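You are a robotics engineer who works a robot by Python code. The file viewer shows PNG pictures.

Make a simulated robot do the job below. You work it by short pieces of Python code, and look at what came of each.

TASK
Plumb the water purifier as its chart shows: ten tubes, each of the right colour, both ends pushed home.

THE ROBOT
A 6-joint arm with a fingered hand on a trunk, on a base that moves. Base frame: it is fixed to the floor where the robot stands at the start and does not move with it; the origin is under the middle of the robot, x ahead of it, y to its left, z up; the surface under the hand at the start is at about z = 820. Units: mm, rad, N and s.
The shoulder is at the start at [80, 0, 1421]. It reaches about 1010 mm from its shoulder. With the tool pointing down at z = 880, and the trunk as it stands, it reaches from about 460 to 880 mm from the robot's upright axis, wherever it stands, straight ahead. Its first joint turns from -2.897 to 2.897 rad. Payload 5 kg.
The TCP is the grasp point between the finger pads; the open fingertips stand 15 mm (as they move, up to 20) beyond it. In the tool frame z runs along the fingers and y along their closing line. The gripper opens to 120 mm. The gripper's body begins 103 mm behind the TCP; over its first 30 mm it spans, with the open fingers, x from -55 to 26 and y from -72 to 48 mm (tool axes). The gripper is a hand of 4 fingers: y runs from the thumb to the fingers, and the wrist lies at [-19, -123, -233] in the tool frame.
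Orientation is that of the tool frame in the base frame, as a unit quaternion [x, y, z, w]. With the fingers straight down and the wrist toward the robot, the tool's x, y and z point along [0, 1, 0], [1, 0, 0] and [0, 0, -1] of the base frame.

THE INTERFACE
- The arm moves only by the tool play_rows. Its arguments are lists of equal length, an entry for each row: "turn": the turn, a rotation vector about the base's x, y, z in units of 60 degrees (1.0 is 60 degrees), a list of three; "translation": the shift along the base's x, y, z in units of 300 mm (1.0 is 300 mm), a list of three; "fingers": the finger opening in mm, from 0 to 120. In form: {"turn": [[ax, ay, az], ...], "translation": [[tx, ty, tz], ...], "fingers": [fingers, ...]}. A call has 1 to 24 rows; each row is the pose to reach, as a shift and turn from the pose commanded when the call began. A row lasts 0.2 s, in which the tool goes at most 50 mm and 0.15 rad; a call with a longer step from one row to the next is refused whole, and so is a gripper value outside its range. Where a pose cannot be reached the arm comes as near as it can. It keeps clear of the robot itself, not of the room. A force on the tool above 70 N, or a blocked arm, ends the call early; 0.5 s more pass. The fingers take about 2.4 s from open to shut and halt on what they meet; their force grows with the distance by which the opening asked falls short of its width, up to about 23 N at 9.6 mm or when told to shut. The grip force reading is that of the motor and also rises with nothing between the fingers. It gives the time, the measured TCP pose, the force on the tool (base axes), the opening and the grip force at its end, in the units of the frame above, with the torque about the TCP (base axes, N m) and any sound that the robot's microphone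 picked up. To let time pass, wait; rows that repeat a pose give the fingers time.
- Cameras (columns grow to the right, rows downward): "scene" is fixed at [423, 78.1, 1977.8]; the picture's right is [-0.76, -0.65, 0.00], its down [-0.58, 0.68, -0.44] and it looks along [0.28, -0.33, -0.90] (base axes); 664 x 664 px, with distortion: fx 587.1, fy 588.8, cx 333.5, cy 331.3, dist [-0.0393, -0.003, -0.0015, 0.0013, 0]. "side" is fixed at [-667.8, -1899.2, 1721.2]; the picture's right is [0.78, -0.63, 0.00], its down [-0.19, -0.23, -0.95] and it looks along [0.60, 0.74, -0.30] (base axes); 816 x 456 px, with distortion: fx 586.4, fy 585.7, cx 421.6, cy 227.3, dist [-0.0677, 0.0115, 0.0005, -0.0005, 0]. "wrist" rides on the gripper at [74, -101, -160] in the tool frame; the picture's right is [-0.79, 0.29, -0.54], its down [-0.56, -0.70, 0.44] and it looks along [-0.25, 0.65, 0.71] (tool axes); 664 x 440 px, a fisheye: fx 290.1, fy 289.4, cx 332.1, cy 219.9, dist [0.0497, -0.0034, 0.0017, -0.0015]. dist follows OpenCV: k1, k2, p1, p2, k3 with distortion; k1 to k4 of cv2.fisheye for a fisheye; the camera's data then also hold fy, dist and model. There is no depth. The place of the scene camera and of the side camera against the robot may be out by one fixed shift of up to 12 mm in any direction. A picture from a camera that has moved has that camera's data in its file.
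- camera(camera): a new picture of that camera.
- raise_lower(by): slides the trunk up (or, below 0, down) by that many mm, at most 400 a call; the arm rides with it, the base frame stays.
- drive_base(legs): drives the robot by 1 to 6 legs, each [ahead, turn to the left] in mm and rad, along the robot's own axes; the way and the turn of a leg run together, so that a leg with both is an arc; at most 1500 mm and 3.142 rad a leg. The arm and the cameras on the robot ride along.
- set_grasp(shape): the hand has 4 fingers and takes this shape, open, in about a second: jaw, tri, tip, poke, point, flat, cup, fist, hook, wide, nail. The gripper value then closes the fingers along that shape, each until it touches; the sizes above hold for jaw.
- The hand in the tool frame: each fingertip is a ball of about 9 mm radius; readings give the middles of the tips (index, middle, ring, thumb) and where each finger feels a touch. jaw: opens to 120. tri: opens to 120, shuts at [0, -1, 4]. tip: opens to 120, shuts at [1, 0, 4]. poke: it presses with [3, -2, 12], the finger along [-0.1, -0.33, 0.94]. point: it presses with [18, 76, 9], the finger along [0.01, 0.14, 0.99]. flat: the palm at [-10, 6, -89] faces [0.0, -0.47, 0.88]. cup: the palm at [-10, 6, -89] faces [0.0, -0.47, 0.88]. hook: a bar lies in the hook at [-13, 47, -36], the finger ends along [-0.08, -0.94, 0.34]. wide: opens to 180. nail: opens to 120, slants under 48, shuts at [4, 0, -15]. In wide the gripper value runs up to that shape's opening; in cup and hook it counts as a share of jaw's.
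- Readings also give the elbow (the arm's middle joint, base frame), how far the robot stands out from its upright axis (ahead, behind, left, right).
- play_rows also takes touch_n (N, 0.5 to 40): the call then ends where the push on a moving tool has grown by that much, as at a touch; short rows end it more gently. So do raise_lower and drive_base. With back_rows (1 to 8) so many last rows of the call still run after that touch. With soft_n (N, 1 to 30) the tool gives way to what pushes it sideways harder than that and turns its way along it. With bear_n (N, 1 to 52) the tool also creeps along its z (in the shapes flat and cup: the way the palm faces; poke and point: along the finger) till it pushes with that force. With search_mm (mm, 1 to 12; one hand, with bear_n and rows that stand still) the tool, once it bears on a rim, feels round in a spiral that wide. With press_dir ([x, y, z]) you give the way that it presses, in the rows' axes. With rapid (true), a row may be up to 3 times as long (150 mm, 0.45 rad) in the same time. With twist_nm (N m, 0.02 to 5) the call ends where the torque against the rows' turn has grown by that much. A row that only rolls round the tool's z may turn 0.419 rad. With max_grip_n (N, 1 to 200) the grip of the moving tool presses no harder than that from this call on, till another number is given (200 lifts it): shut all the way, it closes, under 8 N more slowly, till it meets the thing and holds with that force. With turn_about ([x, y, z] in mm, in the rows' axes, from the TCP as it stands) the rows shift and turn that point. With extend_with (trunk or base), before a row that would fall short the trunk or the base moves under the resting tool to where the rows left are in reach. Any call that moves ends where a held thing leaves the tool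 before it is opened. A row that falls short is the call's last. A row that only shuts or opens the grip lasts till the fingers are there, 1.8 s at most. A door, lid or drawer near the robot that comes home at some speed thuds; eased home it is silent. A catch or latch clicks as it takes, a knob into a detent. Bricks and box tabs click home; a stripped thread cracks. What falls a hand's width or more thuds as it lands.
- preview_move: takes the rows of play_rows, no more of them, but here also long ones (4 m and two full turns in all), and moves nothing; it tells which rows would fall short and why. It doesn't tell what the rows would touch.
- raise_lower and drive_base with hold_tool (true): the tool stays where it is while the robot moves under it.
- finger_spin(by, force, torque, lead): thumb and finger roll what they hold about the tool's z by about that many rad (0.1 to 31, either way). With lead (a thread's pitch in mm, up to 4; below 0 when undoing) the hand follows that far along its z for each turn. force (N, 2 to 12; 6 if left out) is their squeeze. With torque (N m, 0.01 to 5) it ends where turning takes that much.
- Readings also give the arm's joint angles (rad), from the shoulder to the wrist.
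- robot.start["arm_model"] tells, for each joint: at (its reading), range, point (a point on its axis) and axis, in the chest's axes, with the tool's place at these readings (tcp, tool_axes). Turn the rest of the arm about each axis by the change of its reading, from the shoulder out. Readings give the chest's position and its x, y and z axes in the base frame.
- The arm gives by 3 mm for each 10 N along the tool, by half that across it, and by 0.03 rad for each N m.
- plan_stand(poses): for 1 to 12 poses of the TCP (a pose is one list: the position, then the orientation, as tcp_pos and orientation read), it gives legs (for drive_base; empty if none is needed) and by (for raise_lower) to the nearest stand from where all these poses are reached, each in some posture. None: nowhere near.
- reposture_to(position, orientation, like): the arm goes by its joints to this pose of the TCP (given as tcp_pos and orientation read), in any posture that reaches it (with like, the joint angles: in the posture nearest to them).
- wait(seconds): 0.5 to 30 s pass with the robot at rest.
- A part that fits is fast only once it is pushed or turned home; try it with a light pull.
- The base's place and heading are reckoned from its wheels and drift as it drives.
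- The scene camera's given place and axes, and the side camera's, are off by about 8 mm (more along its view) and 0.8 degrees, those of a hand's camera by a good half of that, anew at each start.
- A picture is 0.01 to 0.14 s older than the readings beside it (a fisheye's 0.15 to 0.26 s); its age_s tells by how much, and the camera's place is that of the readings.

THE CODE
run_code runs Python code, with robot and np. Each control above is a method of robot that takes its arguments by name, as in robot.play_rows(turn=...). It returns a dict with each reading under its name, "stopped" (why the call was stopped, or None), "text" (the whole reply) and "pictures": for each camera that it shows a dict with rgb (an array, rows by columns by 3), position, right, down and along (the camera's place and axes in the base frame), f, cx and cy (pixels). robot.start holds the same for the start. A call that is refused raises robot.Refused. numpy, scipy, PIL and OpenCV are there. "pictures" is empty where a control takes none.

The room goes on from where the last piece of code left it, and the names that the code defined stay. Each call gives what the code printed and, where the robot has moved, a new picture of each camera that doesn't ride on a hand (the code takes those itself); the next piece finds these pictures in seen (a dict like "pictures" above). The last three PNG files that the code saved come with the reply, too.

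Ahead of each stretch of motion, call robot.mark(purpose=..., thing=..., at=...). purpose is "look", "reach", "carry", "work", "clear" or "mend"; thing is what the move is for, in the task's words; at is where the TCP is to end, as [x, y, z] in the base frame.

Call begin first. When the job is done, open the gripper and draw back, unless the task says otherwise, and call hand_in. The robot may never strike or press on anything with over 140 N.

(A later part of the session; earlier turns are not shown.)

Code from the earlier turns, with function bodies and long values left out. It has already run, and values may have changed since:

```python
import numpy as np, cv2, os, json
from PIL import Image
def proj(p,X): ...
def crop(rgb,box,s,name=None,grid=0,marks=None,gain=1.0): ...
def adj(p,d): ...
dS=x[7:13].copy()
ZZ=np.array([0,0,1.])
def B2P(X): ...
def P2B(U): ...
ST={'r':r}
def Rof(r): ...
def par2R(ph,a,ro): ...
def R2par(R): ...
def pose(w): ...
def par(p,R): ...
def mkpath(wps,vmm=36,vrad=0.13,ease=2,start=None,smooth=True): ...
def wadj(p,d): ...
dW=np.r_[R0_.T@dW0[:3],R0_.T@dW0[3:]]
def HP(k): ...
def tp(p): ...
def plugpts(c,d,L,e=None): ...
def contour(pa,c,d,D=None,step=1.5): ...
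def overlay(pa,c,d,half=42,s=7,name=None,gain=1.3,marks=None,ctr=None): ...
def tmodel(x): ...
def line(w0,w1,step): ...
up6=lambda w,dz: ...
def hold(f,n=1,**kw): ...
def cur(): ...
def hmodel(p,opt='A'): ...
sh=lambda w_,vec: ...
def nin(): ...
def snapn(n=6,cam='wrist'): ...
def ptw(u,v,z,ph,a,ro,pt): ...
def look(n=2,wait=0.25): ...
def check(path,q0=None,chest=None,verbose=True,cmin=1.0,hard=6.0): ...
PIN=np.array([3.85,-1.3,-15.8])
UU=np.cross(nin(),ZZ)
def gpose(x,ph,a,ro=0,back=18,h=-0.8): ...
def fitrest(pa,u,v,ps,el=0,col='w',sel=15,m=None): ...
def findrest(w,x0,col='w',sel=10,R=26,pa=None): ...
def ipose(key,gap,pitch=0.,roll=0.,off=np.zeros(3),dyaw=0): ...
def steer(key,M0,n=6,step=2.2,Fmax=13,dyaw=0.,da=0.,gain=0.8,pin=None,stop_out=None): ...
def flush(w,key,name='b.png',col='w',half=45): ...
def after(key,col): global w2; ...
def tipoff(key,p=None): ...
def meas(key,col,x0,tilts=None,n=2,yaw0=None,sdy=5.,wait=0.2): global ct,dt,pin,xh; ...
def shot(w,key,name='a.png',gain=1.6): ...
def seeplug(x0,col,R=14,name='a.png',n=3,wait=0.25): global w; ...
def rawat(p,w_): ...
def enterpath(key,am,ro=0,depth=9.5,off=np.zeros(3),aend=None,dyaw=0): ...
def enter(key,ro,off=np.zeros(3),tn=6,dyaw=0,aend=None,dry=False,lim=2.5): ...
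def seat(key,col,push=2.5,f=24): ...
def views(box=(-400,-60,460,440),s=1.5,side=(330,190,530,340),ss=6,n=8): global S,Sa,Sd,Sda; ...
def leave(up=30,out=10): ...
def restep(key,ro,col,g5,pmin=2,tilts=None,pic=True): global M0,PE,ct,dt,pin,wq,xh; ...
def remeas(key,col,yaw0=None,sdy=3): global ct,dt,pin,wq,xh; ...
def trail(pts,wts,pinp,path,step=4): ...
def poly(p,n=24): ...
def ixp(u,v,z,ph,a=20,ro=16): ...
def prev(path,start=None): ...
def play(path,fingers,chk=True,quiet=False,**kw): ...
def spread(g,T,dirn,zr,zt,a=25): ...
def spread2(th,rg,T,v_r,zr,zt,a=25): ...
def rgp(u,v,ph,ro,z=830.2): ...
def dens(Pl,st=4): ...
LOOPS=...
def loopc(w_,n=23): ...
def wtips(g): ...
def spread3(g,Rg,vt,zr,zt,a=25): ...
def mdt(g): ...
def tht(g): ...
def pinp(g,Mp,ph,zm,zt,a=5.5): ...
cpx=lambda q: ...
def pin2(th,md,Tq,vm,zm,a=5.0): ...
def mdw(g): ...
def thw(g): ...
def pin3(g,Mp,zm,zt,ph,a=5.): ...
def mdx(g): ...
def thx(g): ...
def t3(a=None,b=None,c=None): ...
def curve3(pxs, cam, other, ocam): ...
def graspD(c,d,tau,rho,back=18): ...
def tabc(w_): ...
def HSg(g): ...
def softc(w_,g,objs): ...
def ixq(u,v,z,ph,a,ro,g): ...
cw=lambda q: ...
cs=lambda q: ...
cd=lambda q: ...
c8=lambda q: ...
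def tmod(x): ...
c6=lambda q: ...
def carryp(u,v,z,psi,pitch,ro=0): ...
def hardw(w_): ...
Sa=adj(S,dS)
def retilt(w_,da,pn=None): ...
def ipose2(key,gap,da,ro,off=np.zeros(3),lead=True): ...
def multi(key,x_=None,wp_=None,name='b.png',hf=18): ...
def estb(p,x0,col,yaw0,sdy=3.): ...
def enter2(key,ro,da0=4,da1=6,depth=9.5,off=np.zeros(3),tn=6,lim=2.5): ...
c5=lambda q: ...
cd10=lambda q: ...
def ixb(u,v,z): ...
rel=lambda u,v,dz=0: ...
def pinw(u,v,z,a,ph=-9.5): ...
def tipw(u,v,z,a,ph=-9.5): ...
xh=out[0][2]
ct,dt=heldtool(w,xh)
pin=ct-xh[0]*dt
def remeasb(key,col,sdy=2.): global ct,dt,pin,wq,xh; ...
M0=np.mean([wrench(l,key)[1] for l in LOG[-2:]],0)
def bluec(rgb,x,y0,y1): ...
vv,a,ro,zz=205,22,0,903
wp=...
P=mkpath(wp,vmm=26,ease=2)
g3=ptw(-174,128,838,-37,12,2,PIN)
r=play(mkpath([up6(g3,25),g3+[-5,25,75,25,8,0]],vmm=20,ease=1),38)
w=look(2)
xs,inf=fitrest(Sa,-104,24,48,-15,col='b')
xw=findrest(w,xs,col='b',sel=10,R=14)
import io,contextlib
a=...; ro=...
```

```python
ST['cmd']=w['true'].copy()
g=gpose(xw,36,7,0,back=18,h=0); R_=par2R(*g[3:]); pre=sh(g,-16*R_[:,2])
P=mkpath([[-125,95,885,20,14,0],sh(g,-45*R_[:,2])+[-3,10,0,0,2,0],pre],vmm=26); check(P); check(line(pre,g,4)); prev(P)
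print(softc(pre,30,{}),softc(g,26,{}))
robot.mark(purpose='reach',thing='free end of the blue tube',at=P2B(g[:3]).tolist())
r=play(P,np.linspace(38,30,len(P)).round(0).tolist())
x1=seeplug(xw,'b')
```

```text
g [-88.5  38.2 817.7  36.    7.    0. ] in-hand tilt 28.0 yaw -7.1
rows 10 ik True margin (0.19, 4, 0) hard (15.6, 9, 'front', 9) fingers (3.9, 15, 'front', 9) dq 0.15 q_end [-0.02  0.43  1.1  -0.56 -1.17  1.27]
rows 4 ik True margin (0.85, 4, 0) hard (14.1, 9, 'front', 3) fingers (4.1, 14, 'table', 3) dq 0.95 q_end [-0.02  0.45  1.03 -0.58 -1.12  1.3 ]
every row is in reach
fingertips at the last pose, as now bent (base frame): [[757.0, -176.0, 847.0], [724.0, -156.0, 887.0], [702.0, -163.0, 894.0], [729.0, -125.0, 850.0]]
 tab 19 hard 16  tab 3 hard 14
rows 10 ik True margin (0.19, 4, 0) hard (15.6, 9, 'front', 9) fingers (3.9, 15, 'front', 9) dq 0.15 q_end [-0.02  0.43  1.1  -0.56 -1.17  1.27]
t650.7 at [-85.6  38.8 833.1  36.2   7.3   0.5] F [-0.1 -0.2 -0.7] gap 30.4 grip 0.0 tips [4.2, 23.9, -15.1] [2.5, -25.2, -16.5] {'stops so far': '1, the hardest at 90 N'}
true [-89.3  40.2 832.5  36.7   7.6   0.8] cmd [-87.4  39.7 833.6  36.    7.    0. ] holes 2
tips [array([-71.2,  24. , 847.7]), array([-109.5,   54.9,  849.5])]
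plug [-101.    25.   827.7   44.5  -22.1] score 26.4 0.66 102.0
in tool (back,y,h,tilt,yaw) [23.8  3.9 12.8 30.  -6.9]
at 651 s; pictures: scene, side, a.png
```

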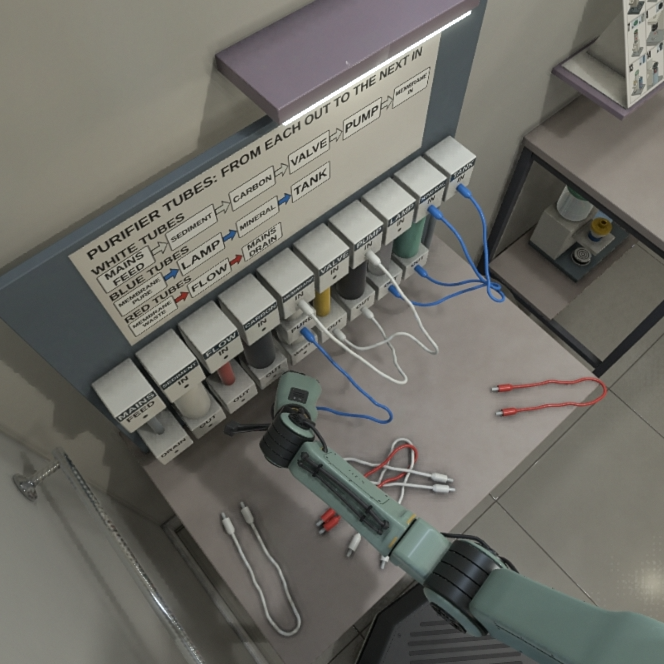

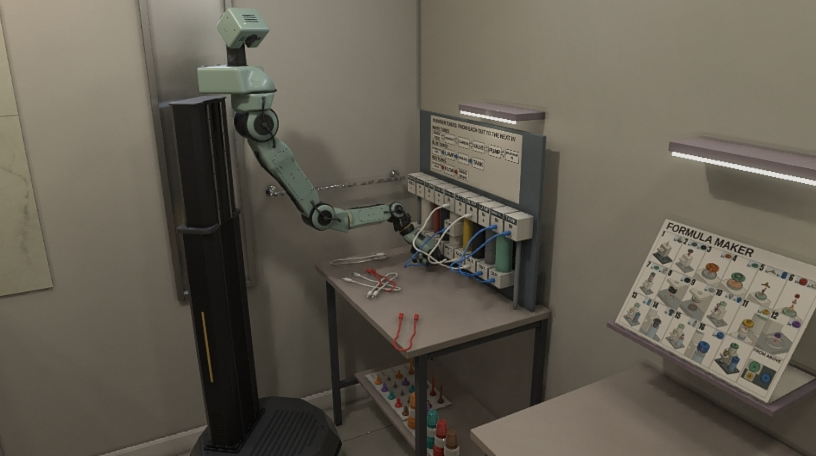

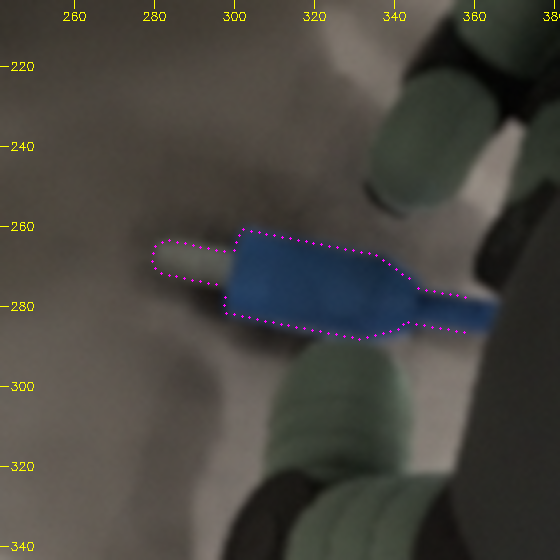

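```python
g=gpose(x1,36.5,6.5,0,back=18,h=0)
P=line(cur(),g,4); check(P)
r=play(P,[28,26,24,22][:len(P)]+[22]*max(0,len(P)-4),chk=False,touch_n=3)
x2=seeplug(x1,'b',R=8)
```

```text
g [-87.1  37.8 818.3  36.5   6.5   0. ] in-hand tilt 28.8 yaw -7.4
rows 4 ik True margin (0.86, 4, 0) hard (12.8, 9, 'front', 3) fingers (4.7, 14, 'table', 3) dq 0.02 q_end [-0.02  0.45  1.03 -0.57 -1.12  1.28]
t652.0 at [-85.8  35.5 818.7  36.1   6.4  -0.3] F [ 0.4 -0.3  0.5] gap 22.0 grip 0.0 tips [4.1, 18.1, -15.6] [2.9, -20.6, -17.5] {'stops so far': '1, the hardest at 90 N'}
true [-86.8  38.4 818.6  36.4   6.4   0. ] cmd [-87.1  37.8 818.3  36.5   6.5   0. ] holes 3
tips [array([-73.6,  25.7, 834.5]), array([-103.9,   49.9,  836.3])]
plug [-99.9  23.2 827.8  38.8 -22.6] score 24.4 0.76 106.0
in tool (back,y,h,tilt,yaw) [19.1  0.5 -0.5 29.  -2.1]
at 652 s; pictures: scene, side, a.png
```

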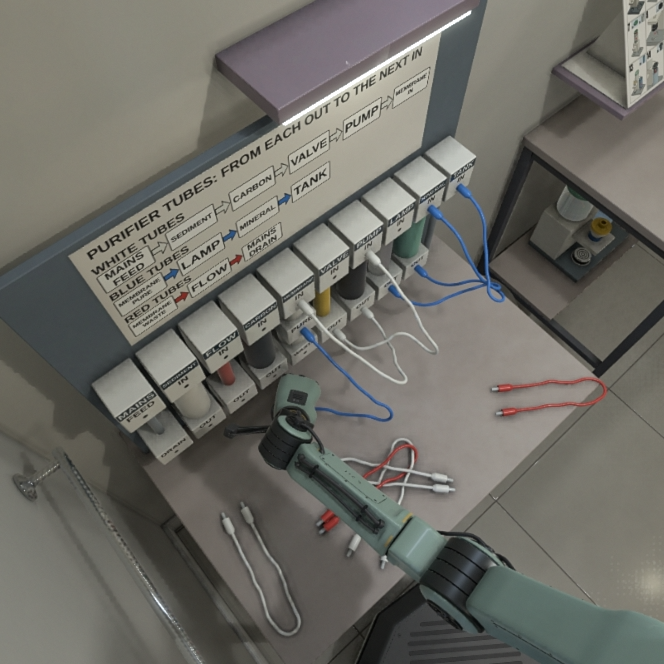

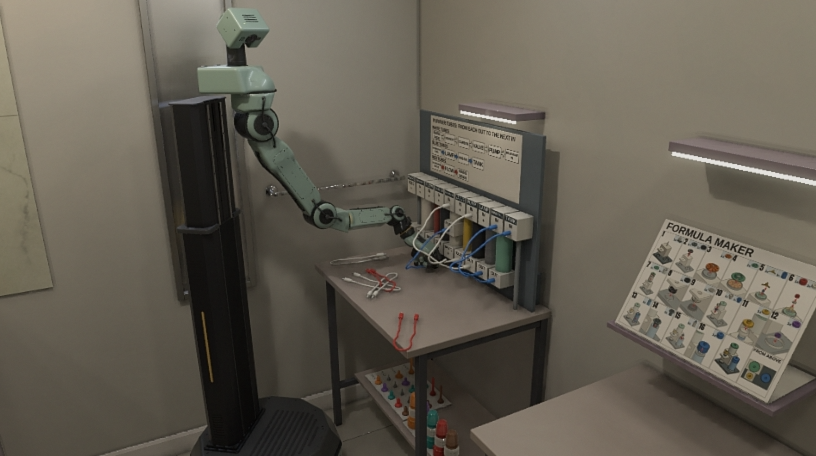

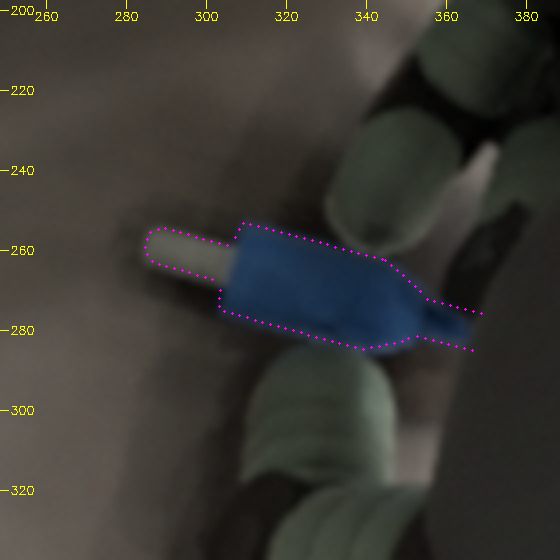

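```python
g=gpose(x2,34,6.5,0,back=17.6,h=-0.2)
r=play([g],22,chk=False)
r=hold(0,1,max_grip_n=200); print(r.get('touch'))
robot.mark(purpose='carry',thing='free end of the blue tube',at=(HP('LAMP_T')-35*nin()).tolist())
c0=cur(); r=play(mkpath([c0+[-8,22,22,3,8,0]],vmm=12,ease=1),0)
print(xh)
w=meas('LAMP_T','b',np.array([17.6,0,-0.2,29,-5.]) if len(xh)==5 else xh,tilts=(14,22,30,38))
overlay(wadj(w,dW),*hmodel(w)(xh),name='a.png',half=50,s=6,gain=1.7)
```

```text
g [-87.4  36.9 818.3  34.    6.5   0. ] in-hand tilt 29.1 yaw -4.4
t652.8 at [-86.2  33.6 819.3  33.5   6.   -0.3] F [ 0.2  0.4 -0.6] gap 21.9 grip 0.0 tips [4.2, 20.5, -15.4] [2.9, -20.6, -17.5] {'stops so far': '1, the hardest at 90 N'}
t654.3 at [-86.3  33.6 819.6  33.5   6.   -0.3] F [ 0.4 -0.3 -0.1] mean [ 0.1 -0.1  0.3] gap 8.2 grip 23.3 tips [8.6, 10.5, -15.5] [0.3, -16.2, -16.9] touch [[5.8, 5.3, -15.8], None, None, [2.6, -9.2, -14.3]] {'stops so far': '1, the hardest at 90 N'}
[[5.8, 5.3, -15.8], None, None, [2.6, -9.2, -14.3]]
rows 4 ik True margin (0.87, 4, 0) hard (18.2, 9, 'front', 0) fingers (8.3, 14, 'table', 0) dq 0.10 q_end [-0.01  0.3   1.3  -0.5  -1.11  1.27]
t655.7 at [-93.5  56.5 841.2  36.4  14.2  -0.4] F [ 0.7 -0.5  0.7] gap 7.2 grip 22.9 tips [7.2, 10.1, -15.0] [0.3, -16.2, -16.9] touch [[5.3, 4.2, -15.4], None, None, [1.8, -9.5, -14.2]] {'stops so far': '1, the hardest at 90 N'}
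[16.69  1.24 -2.96 24.25 -8.33]
true [-94.9  58.7 840.9  36.4  13.9  -0.3] cmd [-95.4  58.9 840.3  37.   14.5   0. ] holes 3
held [ 18.8   0.7   0.8  27.3 -12.7] yaws [np.float64(-13.2), np.float64(-13.4), np.float64(-11.4)] 0.49 71.0 tl 14.7 gap 7.2 grip 22.9
at 656 s; pictures: scene, side, a.png
```

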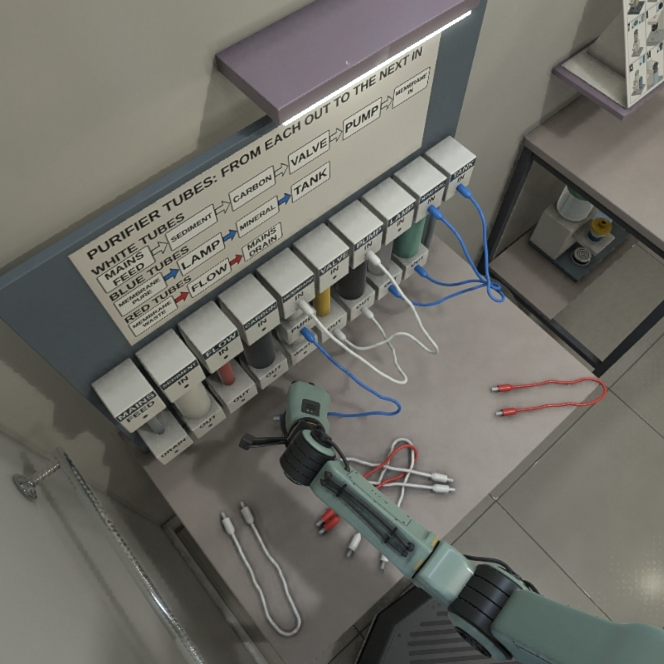

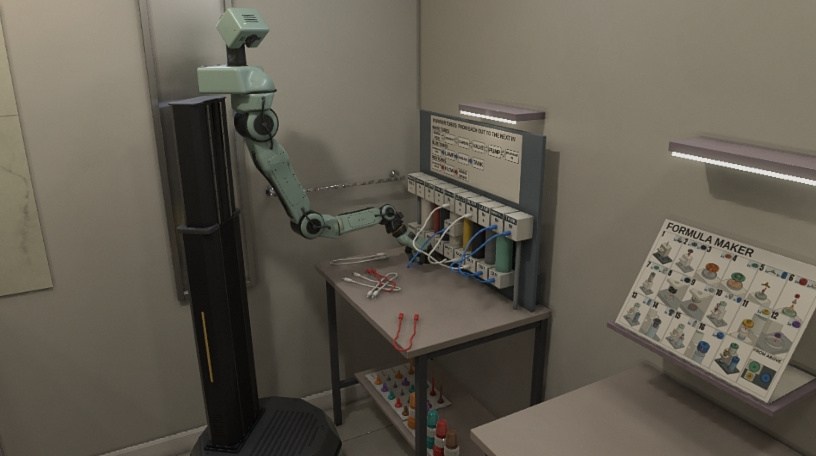

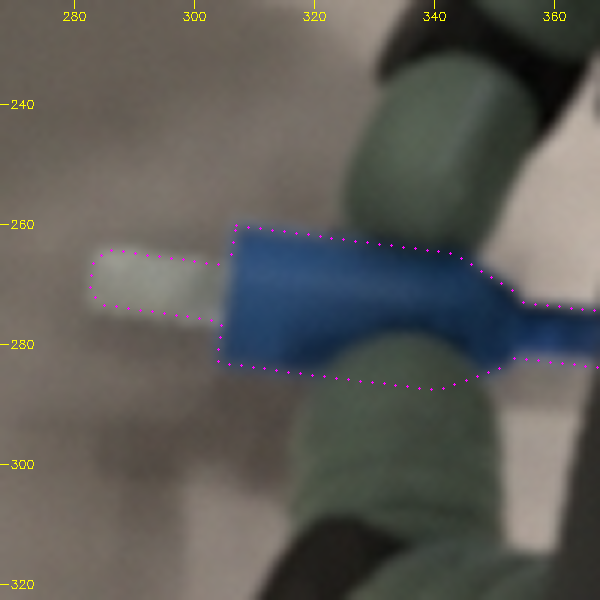

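```python
key='LAMP_T'; RO=0; col='b'
ST['cmd']=w['true'].copy()
OB={k:v for k,v in LOOPS.items() if k!='B3'}
wp=[carryp(-125,105,960,45,-2),carryp(-75,140,1125,25,4),carryp(75,150,1185,10,6),carryp(205,110,1160,0,8),ipose(key,30,8,RO)]
P=mkpath(wp,vmm=34)
for p in P[::2]: print(p.round(0),softc(p,8,OB))
print(softc(P[-1],8,OB))
check(P); prev(P)
```

```text
[-98.  63. 851.  37.  15.  -0.] W1:116(15) W2:132(11) B:265(11) tab 36 hard 49
[-109.   83.  903.   36.   20.   -0.] W1:130(15) W2:105(11) B:279(15) tab 87 hard 81
[-111.  104.  967.   34.   25.   -0.] W1:132(11) W2:84(10) B:297(15) tab 151 hard 109
[ -99.  119. 1032.   27.   28.    0.] W1:142(20) W2:57(15) B:316(15) tab 215 hard 128
[ -67.  131. 1091.   19.   31.    0.] W1:144(15) W2:59(16) B:319(15) tab 274 hard 148
[ -15.  139. 1133.   12.   32.    0.] W1:132(16) W2:71(16) B:282(15) tab 315 hard 168
[  49.  140. 1155.    6.   33.    0.] W1:111(16) W2:95(24) B:239(15) tab 337 hard 180
[ 116.  131. 1160.    0.   34.    0.] W1:98(16) W2:102(14) B:189(16) tab 343 hard 163
[ 178.  109. 1146.   -5.   35.    0.] W1:72(14) W2:118(14) B:128(16) tab 328 hard 149
[ 223.   72. 1112.  -10.   35.    1.] W1:32(14) W2:138(14) B:64(16) tab 295 hard 112
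[ 237.   50. 1091.  -13.   35.    2.] W1:26(14) W2:143(4) B:34(16) tab 274 hard 89
W1:26(14) W2:143(4) B:34(16) tab 274 hard 89
rows 21 ik True margin (0.21, 4, 12) hard (49.0, 9, 'front', 0) fingers (28.2, 15, 'front', 0) dq 0.14 q_end [ 0.45  0.51  1.6  -0.57 -1.48  1.56]
every row is in reach
fingertips at the last pose, as now bent (base frame): [[681.0, -482.0, 1107.0], [643.0, -454.0, 1141.0], [621.0, -445.0, 1135.0], [685.0, -455.0, 1106.0]]
at 656 s; pictures: scene, side
```

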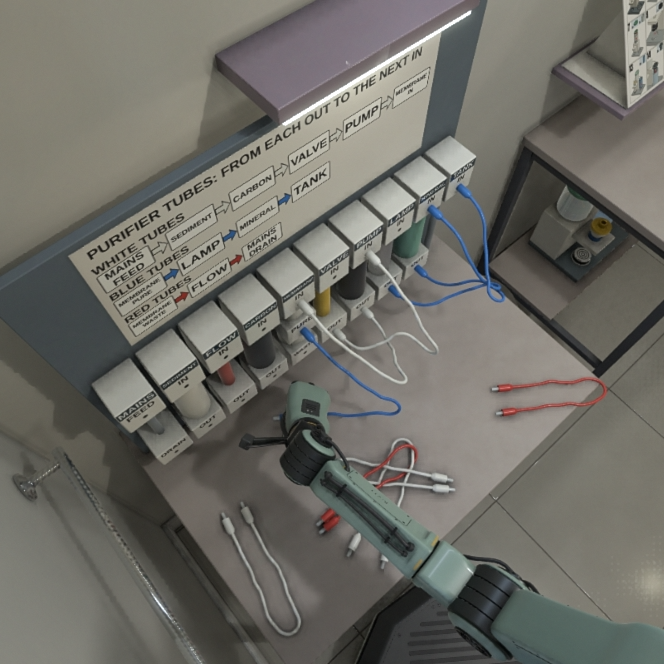

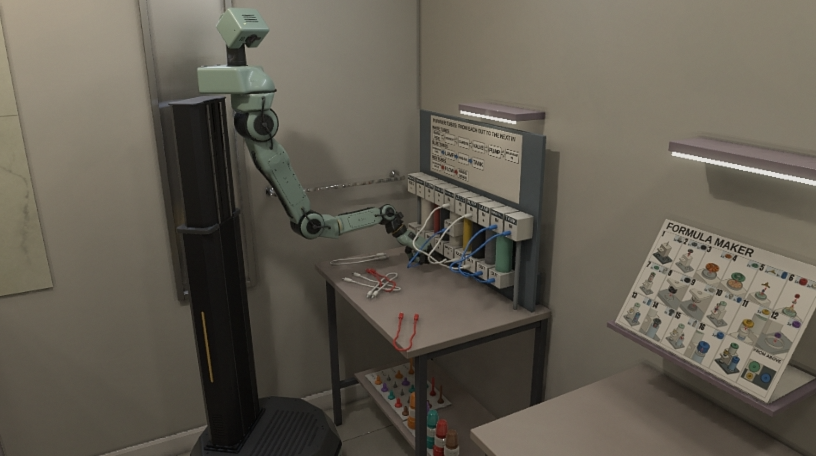

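```python
r=play(P,0)
w=meas(key,col,xh.copy(),(8,16,24,32,40)); print(tipoff(key,w['true']), list(w['holes']))
shot(w,key)
multi(key,wp_=w)
```

```text
rows 21 ik True margin (0.21, 4, 12) hard (49.0, 9, 'front', 0) fingers (28.2, 15, 'front', 0) dq 0.14 q_end [ 0.45  0.51  1.6  -0.57 -1.48  1.56]
t660.4 at [ 239.5   47.7 1091.2  -12.8   35.2    1.9] F [-0.3  1.2 -0.1] gap 6.5 grip 23.2 tips [7.2, 10.1, -15.0] [0.3, -16.2, -16.9] touch [[4.8, 5.4, -15.9], None, None, [2.4, -8.8, -14.9]] {'stops so far': '1, the hardest at 90 N'}
true [ 238.4   48.1 1091.   -12.6   35.2    2. ] cmd [ 237.5   50.  1090.9  -12.7   35.1    1.7] holes 1
held [ 19.    1.    1.3  25.9 -10.2] yaws [np.float64(-10.4), np.float64(-9.8), np.float64(-10.4)] 0.48 66.0 tl 14.7 gap 6.5 grip 23.2
(array([ 2.7, 28.1,  0.4]), np.float64(2.4), np.float64(9.4)) ['LAMP_T']
at 660 s; pictures: scene, side, a.png, b.png
```

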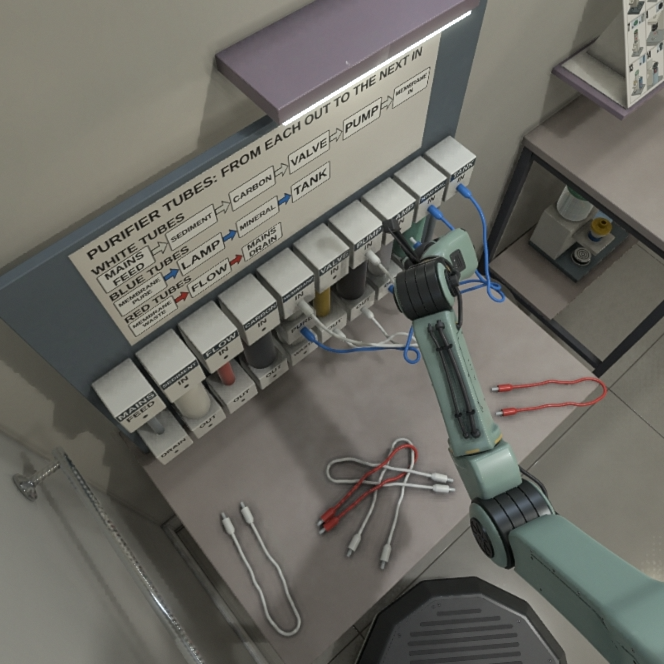

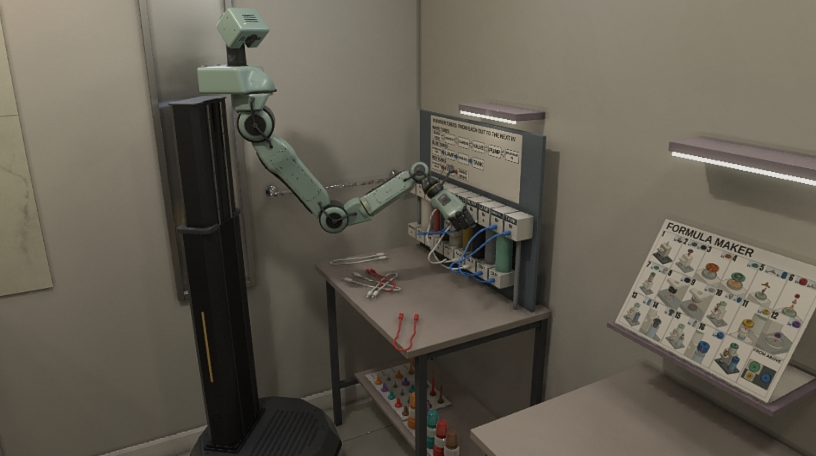

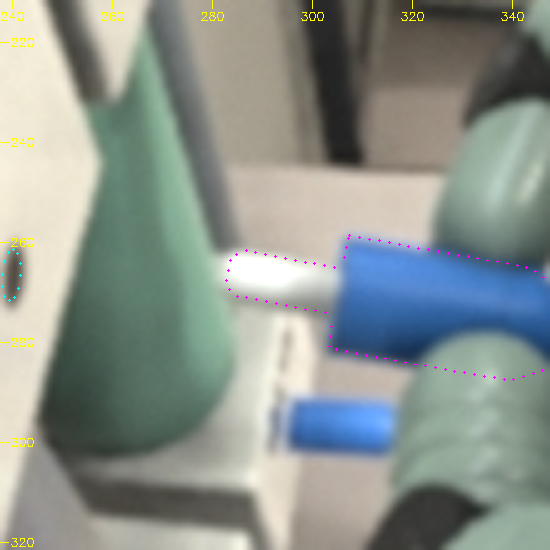

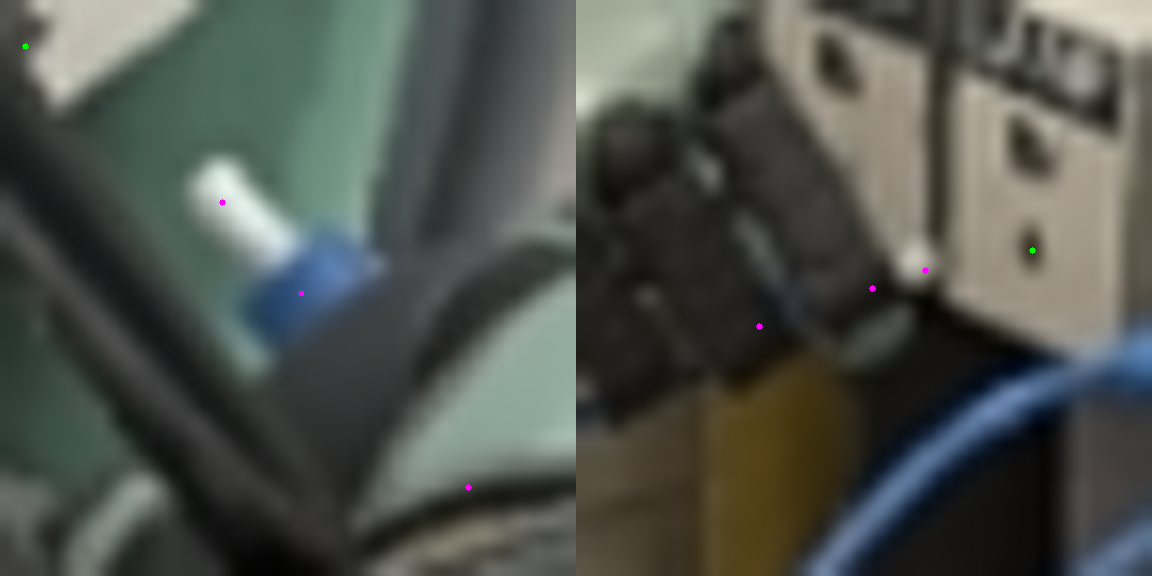

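```python
rd=(np.r_[B2P(w['r']['tcp_pos']),R2par(Rof(w['r']))]+par(*tp(w)))/2
OFFS=0.6*(w['true']-rd); ST['cmd']=w['true'].copy()
to=restep(key,RO,col,7,pmin=2)
multi(key)
```

```text
t661.5 at [ 237.2   29.1 1092.7  -10.3   28.2    0.3] F [ 0.3 -0.2  1.1] gap 6.5 grip 22.7 tips [7.2, 10.1, -15.0] [0.3, -16.2, -16.9] touch [[5.0, 5.4, -15.1], None, None, [2.0, -8.5, -14.9]] {'stops so far': '1, the hardest at 90 N'}
held [ 19.    1.1   1.2  26.2 -10.4] yaws [np.float64(-10.4), np.float64(-10.4), np.float64(-10.4)] 0.51 60.0 tl 14.7 gap 6.5 grip 22.7
refined [ 236.2   28.5 1093.4  -10.2   28.1    0.4] chain [ 237.    29.2 1094.   -10.3   27.9    0.4] holes ['LAMP_T']
tip (array([-0.8,  6.3, -0.9]), np.float64(-0.3), np.float64(1.9)) entry pitch 2
at 661 s; pictures: scene, side, a.png, b.png
```

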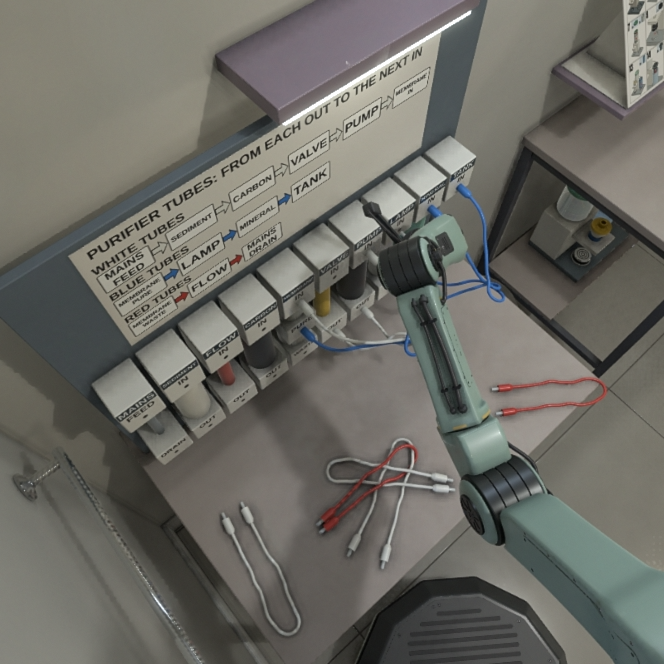

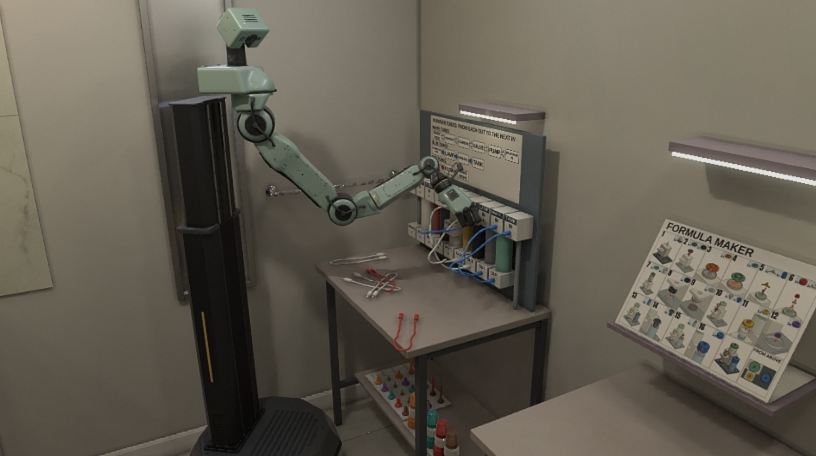

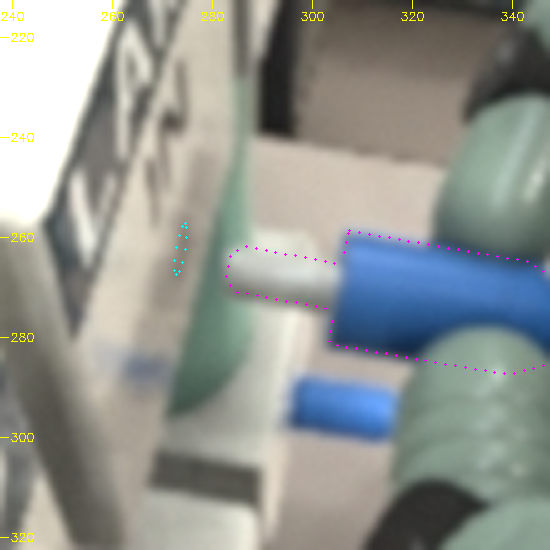

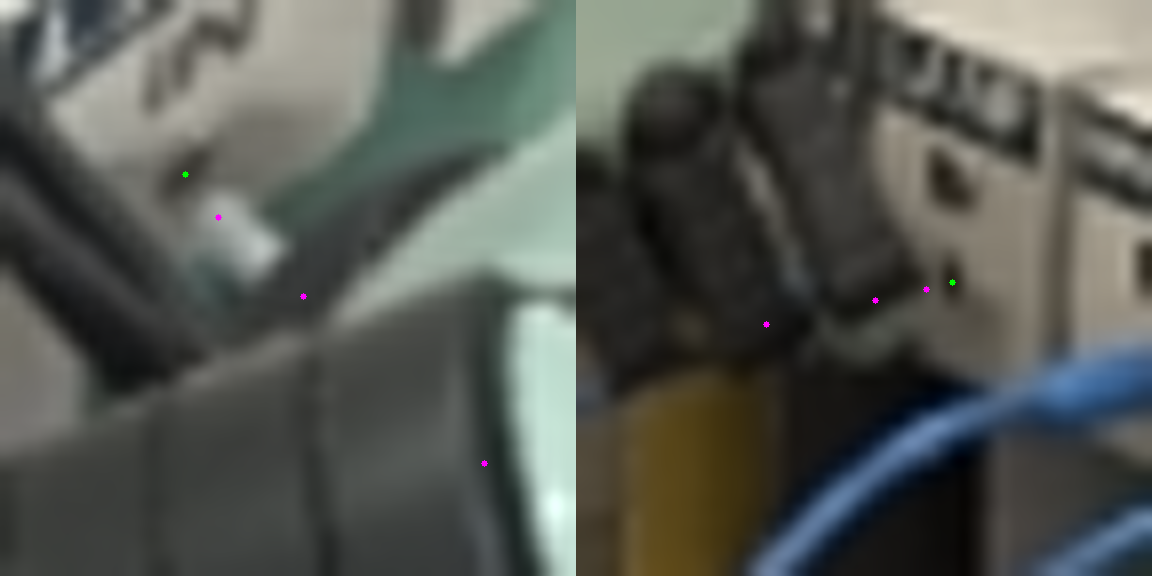

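```python
pa_=adj(snapn(14,'scene'),dS); t_,R_=pose(cur()); c=t_+R_@ct; d=R_@dt
from scipy.ndimage import map_coordinates
g_=pa_['rgb'].astype(float).mean(2)
ss=np.arange(2,26,0.75); X=c+np.outer(ss,d); px=proj(pa_,X)
pr=map_coordinates(g_,[px[:,1],px[:,0]],order=3)
print(np.c_[ss,pr].round(1).T)
J=lambda e:(proj(pa_,c+13.8*d+e)-proj(pa_,c+13.8*d))[0].round(3)
print('du',J(UU),'dn',J(nin()),'dz',J(ZZ))
# across stem at s=9, and across hole
for X0,nm in ((c+9*d,'stem'),(HP(key),'hole')):
    us=np.arange(-7,7.1,1); px=proj(pa_,X0+np.outer(us,UU)); print(nm,map_coordinates(g_,[px[:,1],px[:,0]],order=3).round(0))
ns=np.arange(-5,5.1,0.5); px=proj(pa_,HP(key)+np.outer(ns,nin())); print('hole along n',map_coordinates(g_,[px[:,1],px[:,0]],order=3).round(0))
ctr=np.round(proj(pa_,c+13*d)[0]).astype(int); im=crop(pa_['rgb'],(ctr[0]-12,ctr[1]-12,ctr[0]+12,ctr[1]+12),30,gain=1.3).copy()
L,n_,part=contour(pa_,c,d,step=1.5)
for q in proj(pa_,plugpts(c,d,L)): cv2.circle(im,tuple(((q-ctr+12.5)*30).round().astype(int).tolist()),2,(255,0,255),-1)
th=np.linspace(0,6.28,16)
for q in proj(pa_,HP(key)+3.2*np.outer(np.cos(th),UU)+3.2*np.outer(np.sin(th),ZZ)): cv2.circle(im,tuple(((q-ctr+12.5)*30).round().astype(int).tolist()),2,(0,255,0),-1)
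Image.fromarray(im).save('a.png')
```

```text
[[  2.    2.8   3.5   4.2   5.    5.8   6.5   7.2   8.    8.8   9.5  10.2  11.   11.8  12.5  13.2  14.   14.8  15.5  16.2  17.   17.8  18.5  19.2  20.   20.8
   21.5  22.2  23.   23.8  24.5  25.2]
 [ 44.   43.   45.1  56.6  79.8 108.5 130.9 140.1 139.  134.  129.8 127.  125.  124.4 124.7 124.9 123.8 119.5 109.5  95.   81.2  70.5  60.4  50.4  44.7  47.1
   56.3  68.2  78.8  87.6  95.  101.7]]
du [ 0.4 -0.3] dn [-0.38 -0.34] dz [ 0.06 -0.33]
stem [ 65.  63.  67.  79.  93. 108. 121. 132. 138. 129. 103.  74.  58.  55.  57.]
hole [84. 85. 77. 66. 55. 48. 45. 44. 45. 47. 53. 64. 73. 78. 83.]
hole along n [117. 108.  97.  86.  77.  70.  62.  55.  49.  45.  44.  47.  53.  60.  69.  76.  83.  89.  95. 100. 105.]
at 661 s; pictures: a.png
```

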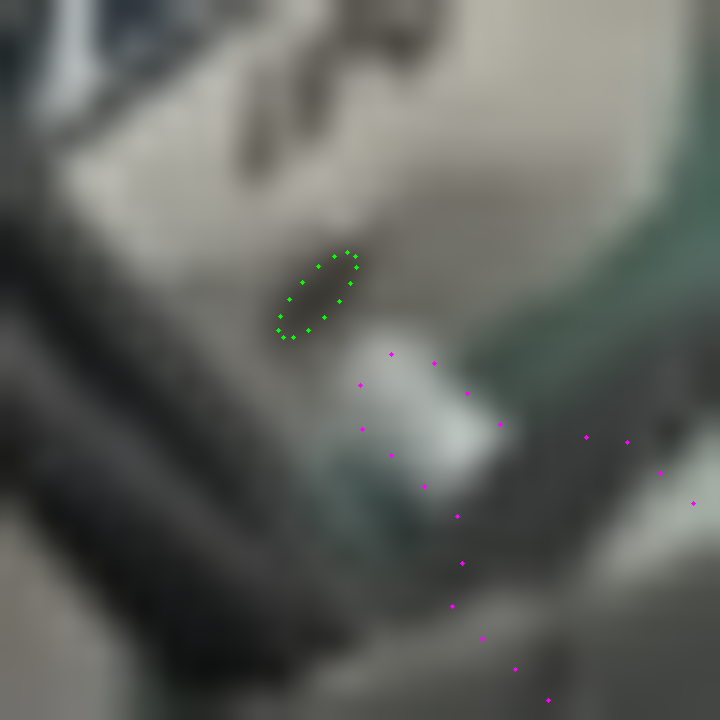

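```python
off=1.0*UU-1.7*ZZ
dep=enter(key,RO,off=off,tn=4)
after(key,col)
multi(key,name='a.png')
```

```text
t664.4 at [ 238.3   18.7 1093.5  -11.1   28.2    0.4] F [-0.7  1.  -1.3] gap 6.4 grip 22.9 tips [7.2, 10.1, -15.0] [0.3, -16.2, -16.9] touch [[5.4, 5.0, -14.6], None, None, [2.1, -9.1, -15.3]] STOP stopped in row 12: the force on the tool changed by as much as was asked; the commanded pose now lies on the r {'stops so far': '1, the hardest at 90 N'}
F [-1.   0.7 -1.3] M [  9.5 -76.5 -61.5] out 29.2 depth 3.6
true [ 237.6   18.5 1093.4  -10.9   28.3    0.4] cmd [ 238.3   18.7 1093.5  -11.1   28.2    0.4] holes 0
pinch-hole (right,out,up) [-0.5 29.  -0.7] tipline 14.7
at 664 s; pictures: scene, side, b.png, a.png
```

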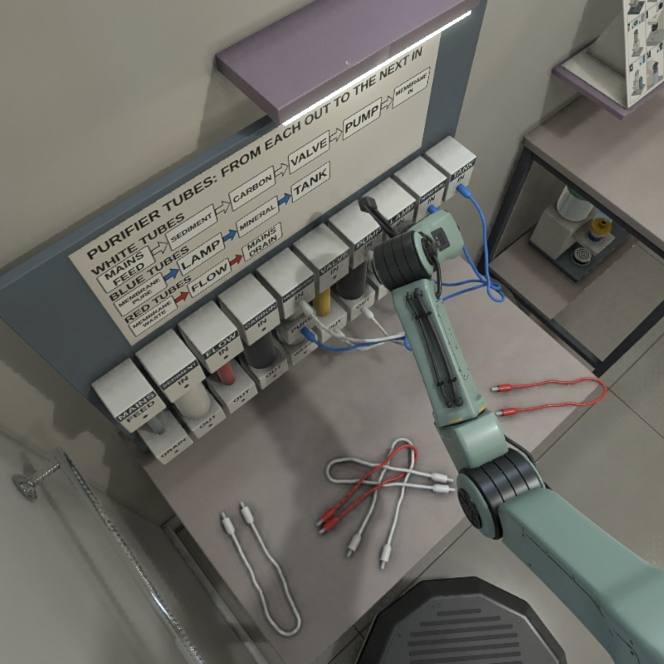

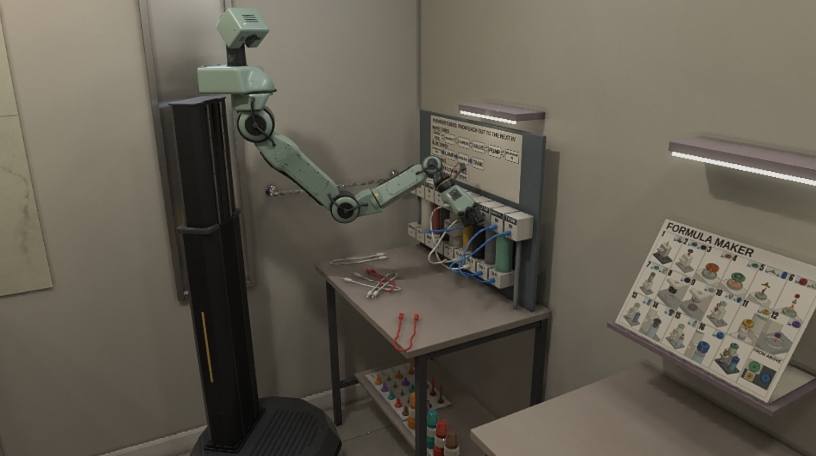

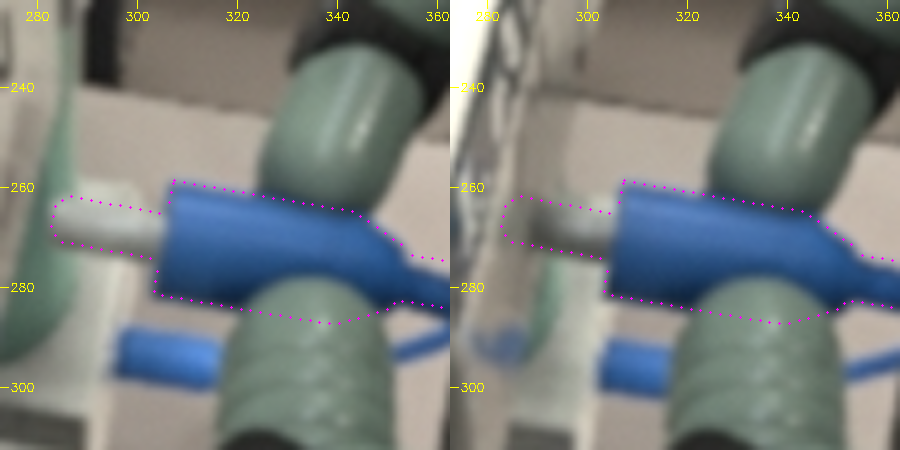

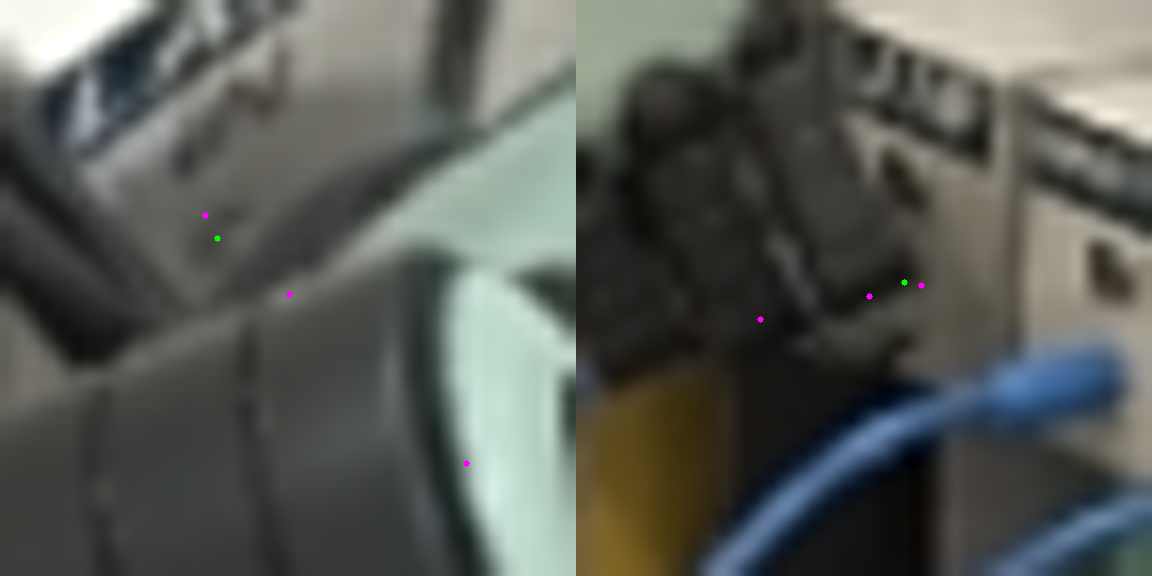

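```python
r=steer(key,M0,n=4,step=2.2,Fmax=14,pin=pin,stop_out=xh[0]-2)
after(key,col)
```

```text
t664.8 du -0.8 dz -1.0 s 2.2 -> F [-3.3  0.   0.2] M [-20.5  36.5 -40.5] out 28.9 gap 6.4 grip 23.0 tl 15 
t665.2 du -0.5 dz 0.5 s 2.2 -> F [-6.2 -0.8 -1. ] M [  1.5 -16.5 -47.5] out 28.8 gap 6.4 grip 23.6 tl 17 
t665.8 du -0.6 dz -0.2 s 2.2 -> F [-6.7 -1.2  0.2] M [-51.5  18.5  32.5] out 25.6 gap 6.5 grip 23.4 tl 16 
t666.4 du 0.4 dz 0.2 s 2.2 -> F [-11.5   0.2   0.5] M [-36.5  67.5 -10.5] out 25.1 gap 6.8 grip 22.8 tl 16 
true [ 237.4   14.8 1094.2  -11.3   28.4    0.3] cmd [ 236.8    9.9 1093.   -11.1   28.2    0.4] holes 0
pinch-hole (right,out,up) [-0.4 26.1  0.2] tipline 16.2
at 666 s; pictures: scene, side, b.png
```

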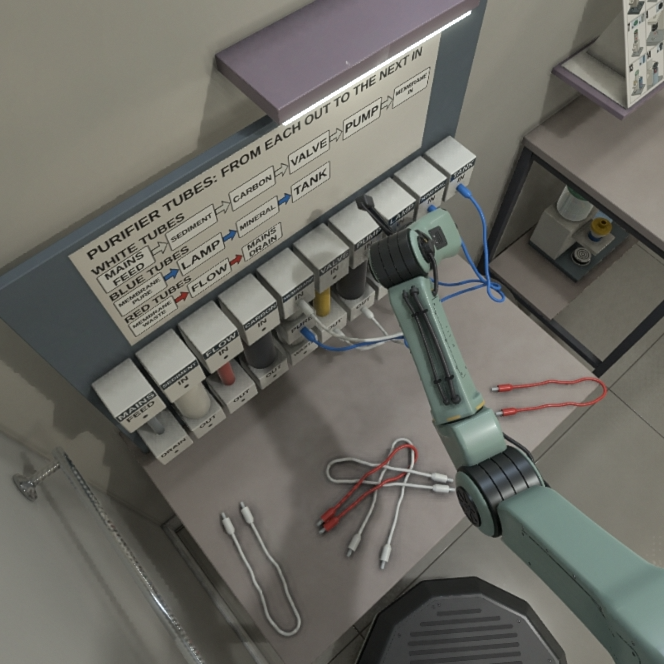

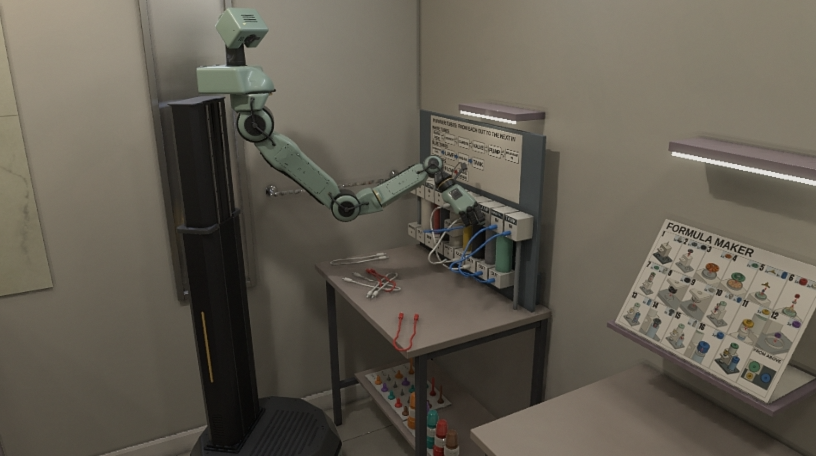

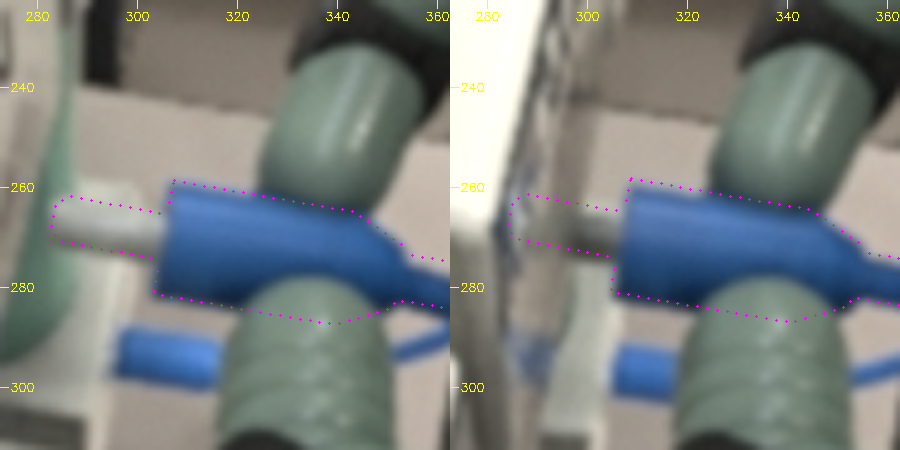

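```python
r=steer(key,M0,n=7,step=2.5,Fmax=18,pin=pin,stop_out=xh[0]-2)
if r.get('heard'):
    seat(key,col); w=look(); flush(w,key,'a.png',col=col)
else: after(key,col)
```

```text
t667.0 du -0.1 dz 0.9 s 2.5 -> F [-11.9   0.1  -0.3] M [-40.5  10.5 -78.5] out 23.5 gap 6.8 grip 22.2 tl 18 
t667.5 du -1.0 dz 0.1 s 2.5 -> F [-12.8   0.3   0. ] M [  6.5   0.5 -30.5] out 23.0 gap 6.8 grip 22.9 tl 18 
t668.2 du -0.4 dz 0.0 s 2.5 -> F [-10.4  -0.5   0.6] M [-32.5  25.5 -44.5] out 18.6 gap 6.9 grip 23.2 tl 18 snap
t668.7 at [ 239.2    6.  1096.9  -11.5   28.3    0.1] F [-0.2 14.3  1.5] gap 6.9 grip 23.0 tips [7.1, 10.9, -15.4] [-1.4, -15.4, -16.2] touch [[4.5, 5.5, -13.8], None, None, [-0.1, -8.9, -14.8]] {'stops so far': '1, the hardest at 90 N'}
t669.6 at [ 237.1    9.1 1095.4  -11.    28.3    0.1] F [ 1.6 -7.4  1.1] gap 6.2 grip 23.1 tips [5.0, 10.4, -15.0] [2.3, -16.1, -15.7] touch [[4.3, 5.2, -14.9], None, None, [1.5, -10.1, -14.6]] {'stops so far': '1, the hardest at 90 N'}
t670.3 at [ 236.6   10.8 1096.3  -11.3   28.     0.2] F [-0.3 -1.3  1.7] gap 8.7 grip 0.0 tips [5.1, 11.4, -14.6] [2.0, -18.1, -15.4] touch [[3.5, 5.5, -13.7], None, None, [2.2, -10.3, -13.9]] {'stops so far': '1, the hardest at 90 N'}
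t671.0 at [ 235.3   10.  1094.8  -11.3   28.     0.2] F [-0.1  0.7  0. ] mean [-0.  -0.1  0.2] gap 25.1 grip 0.2 tips [3.6, 22.4, -14.2] [3.2, -22.1, -16.9] {'stops so far': '1, the hardest at 90 N'}
LAMP_T pushed -14.3 pulled 7.4 out at pull 19.5
true [ 235.     9.6 1094.2  -11.1   28.2    0.2] cmd [ 235.5    9.  1094.2  -11.1   28.2    0.4] holes 0
LAMP_T shoulder stands out by 1.1 [-0.4  1.1 -0.5 -2.3  2. ] 0.56 77.0
at 671 s; pictures: scene, side, a.png
```

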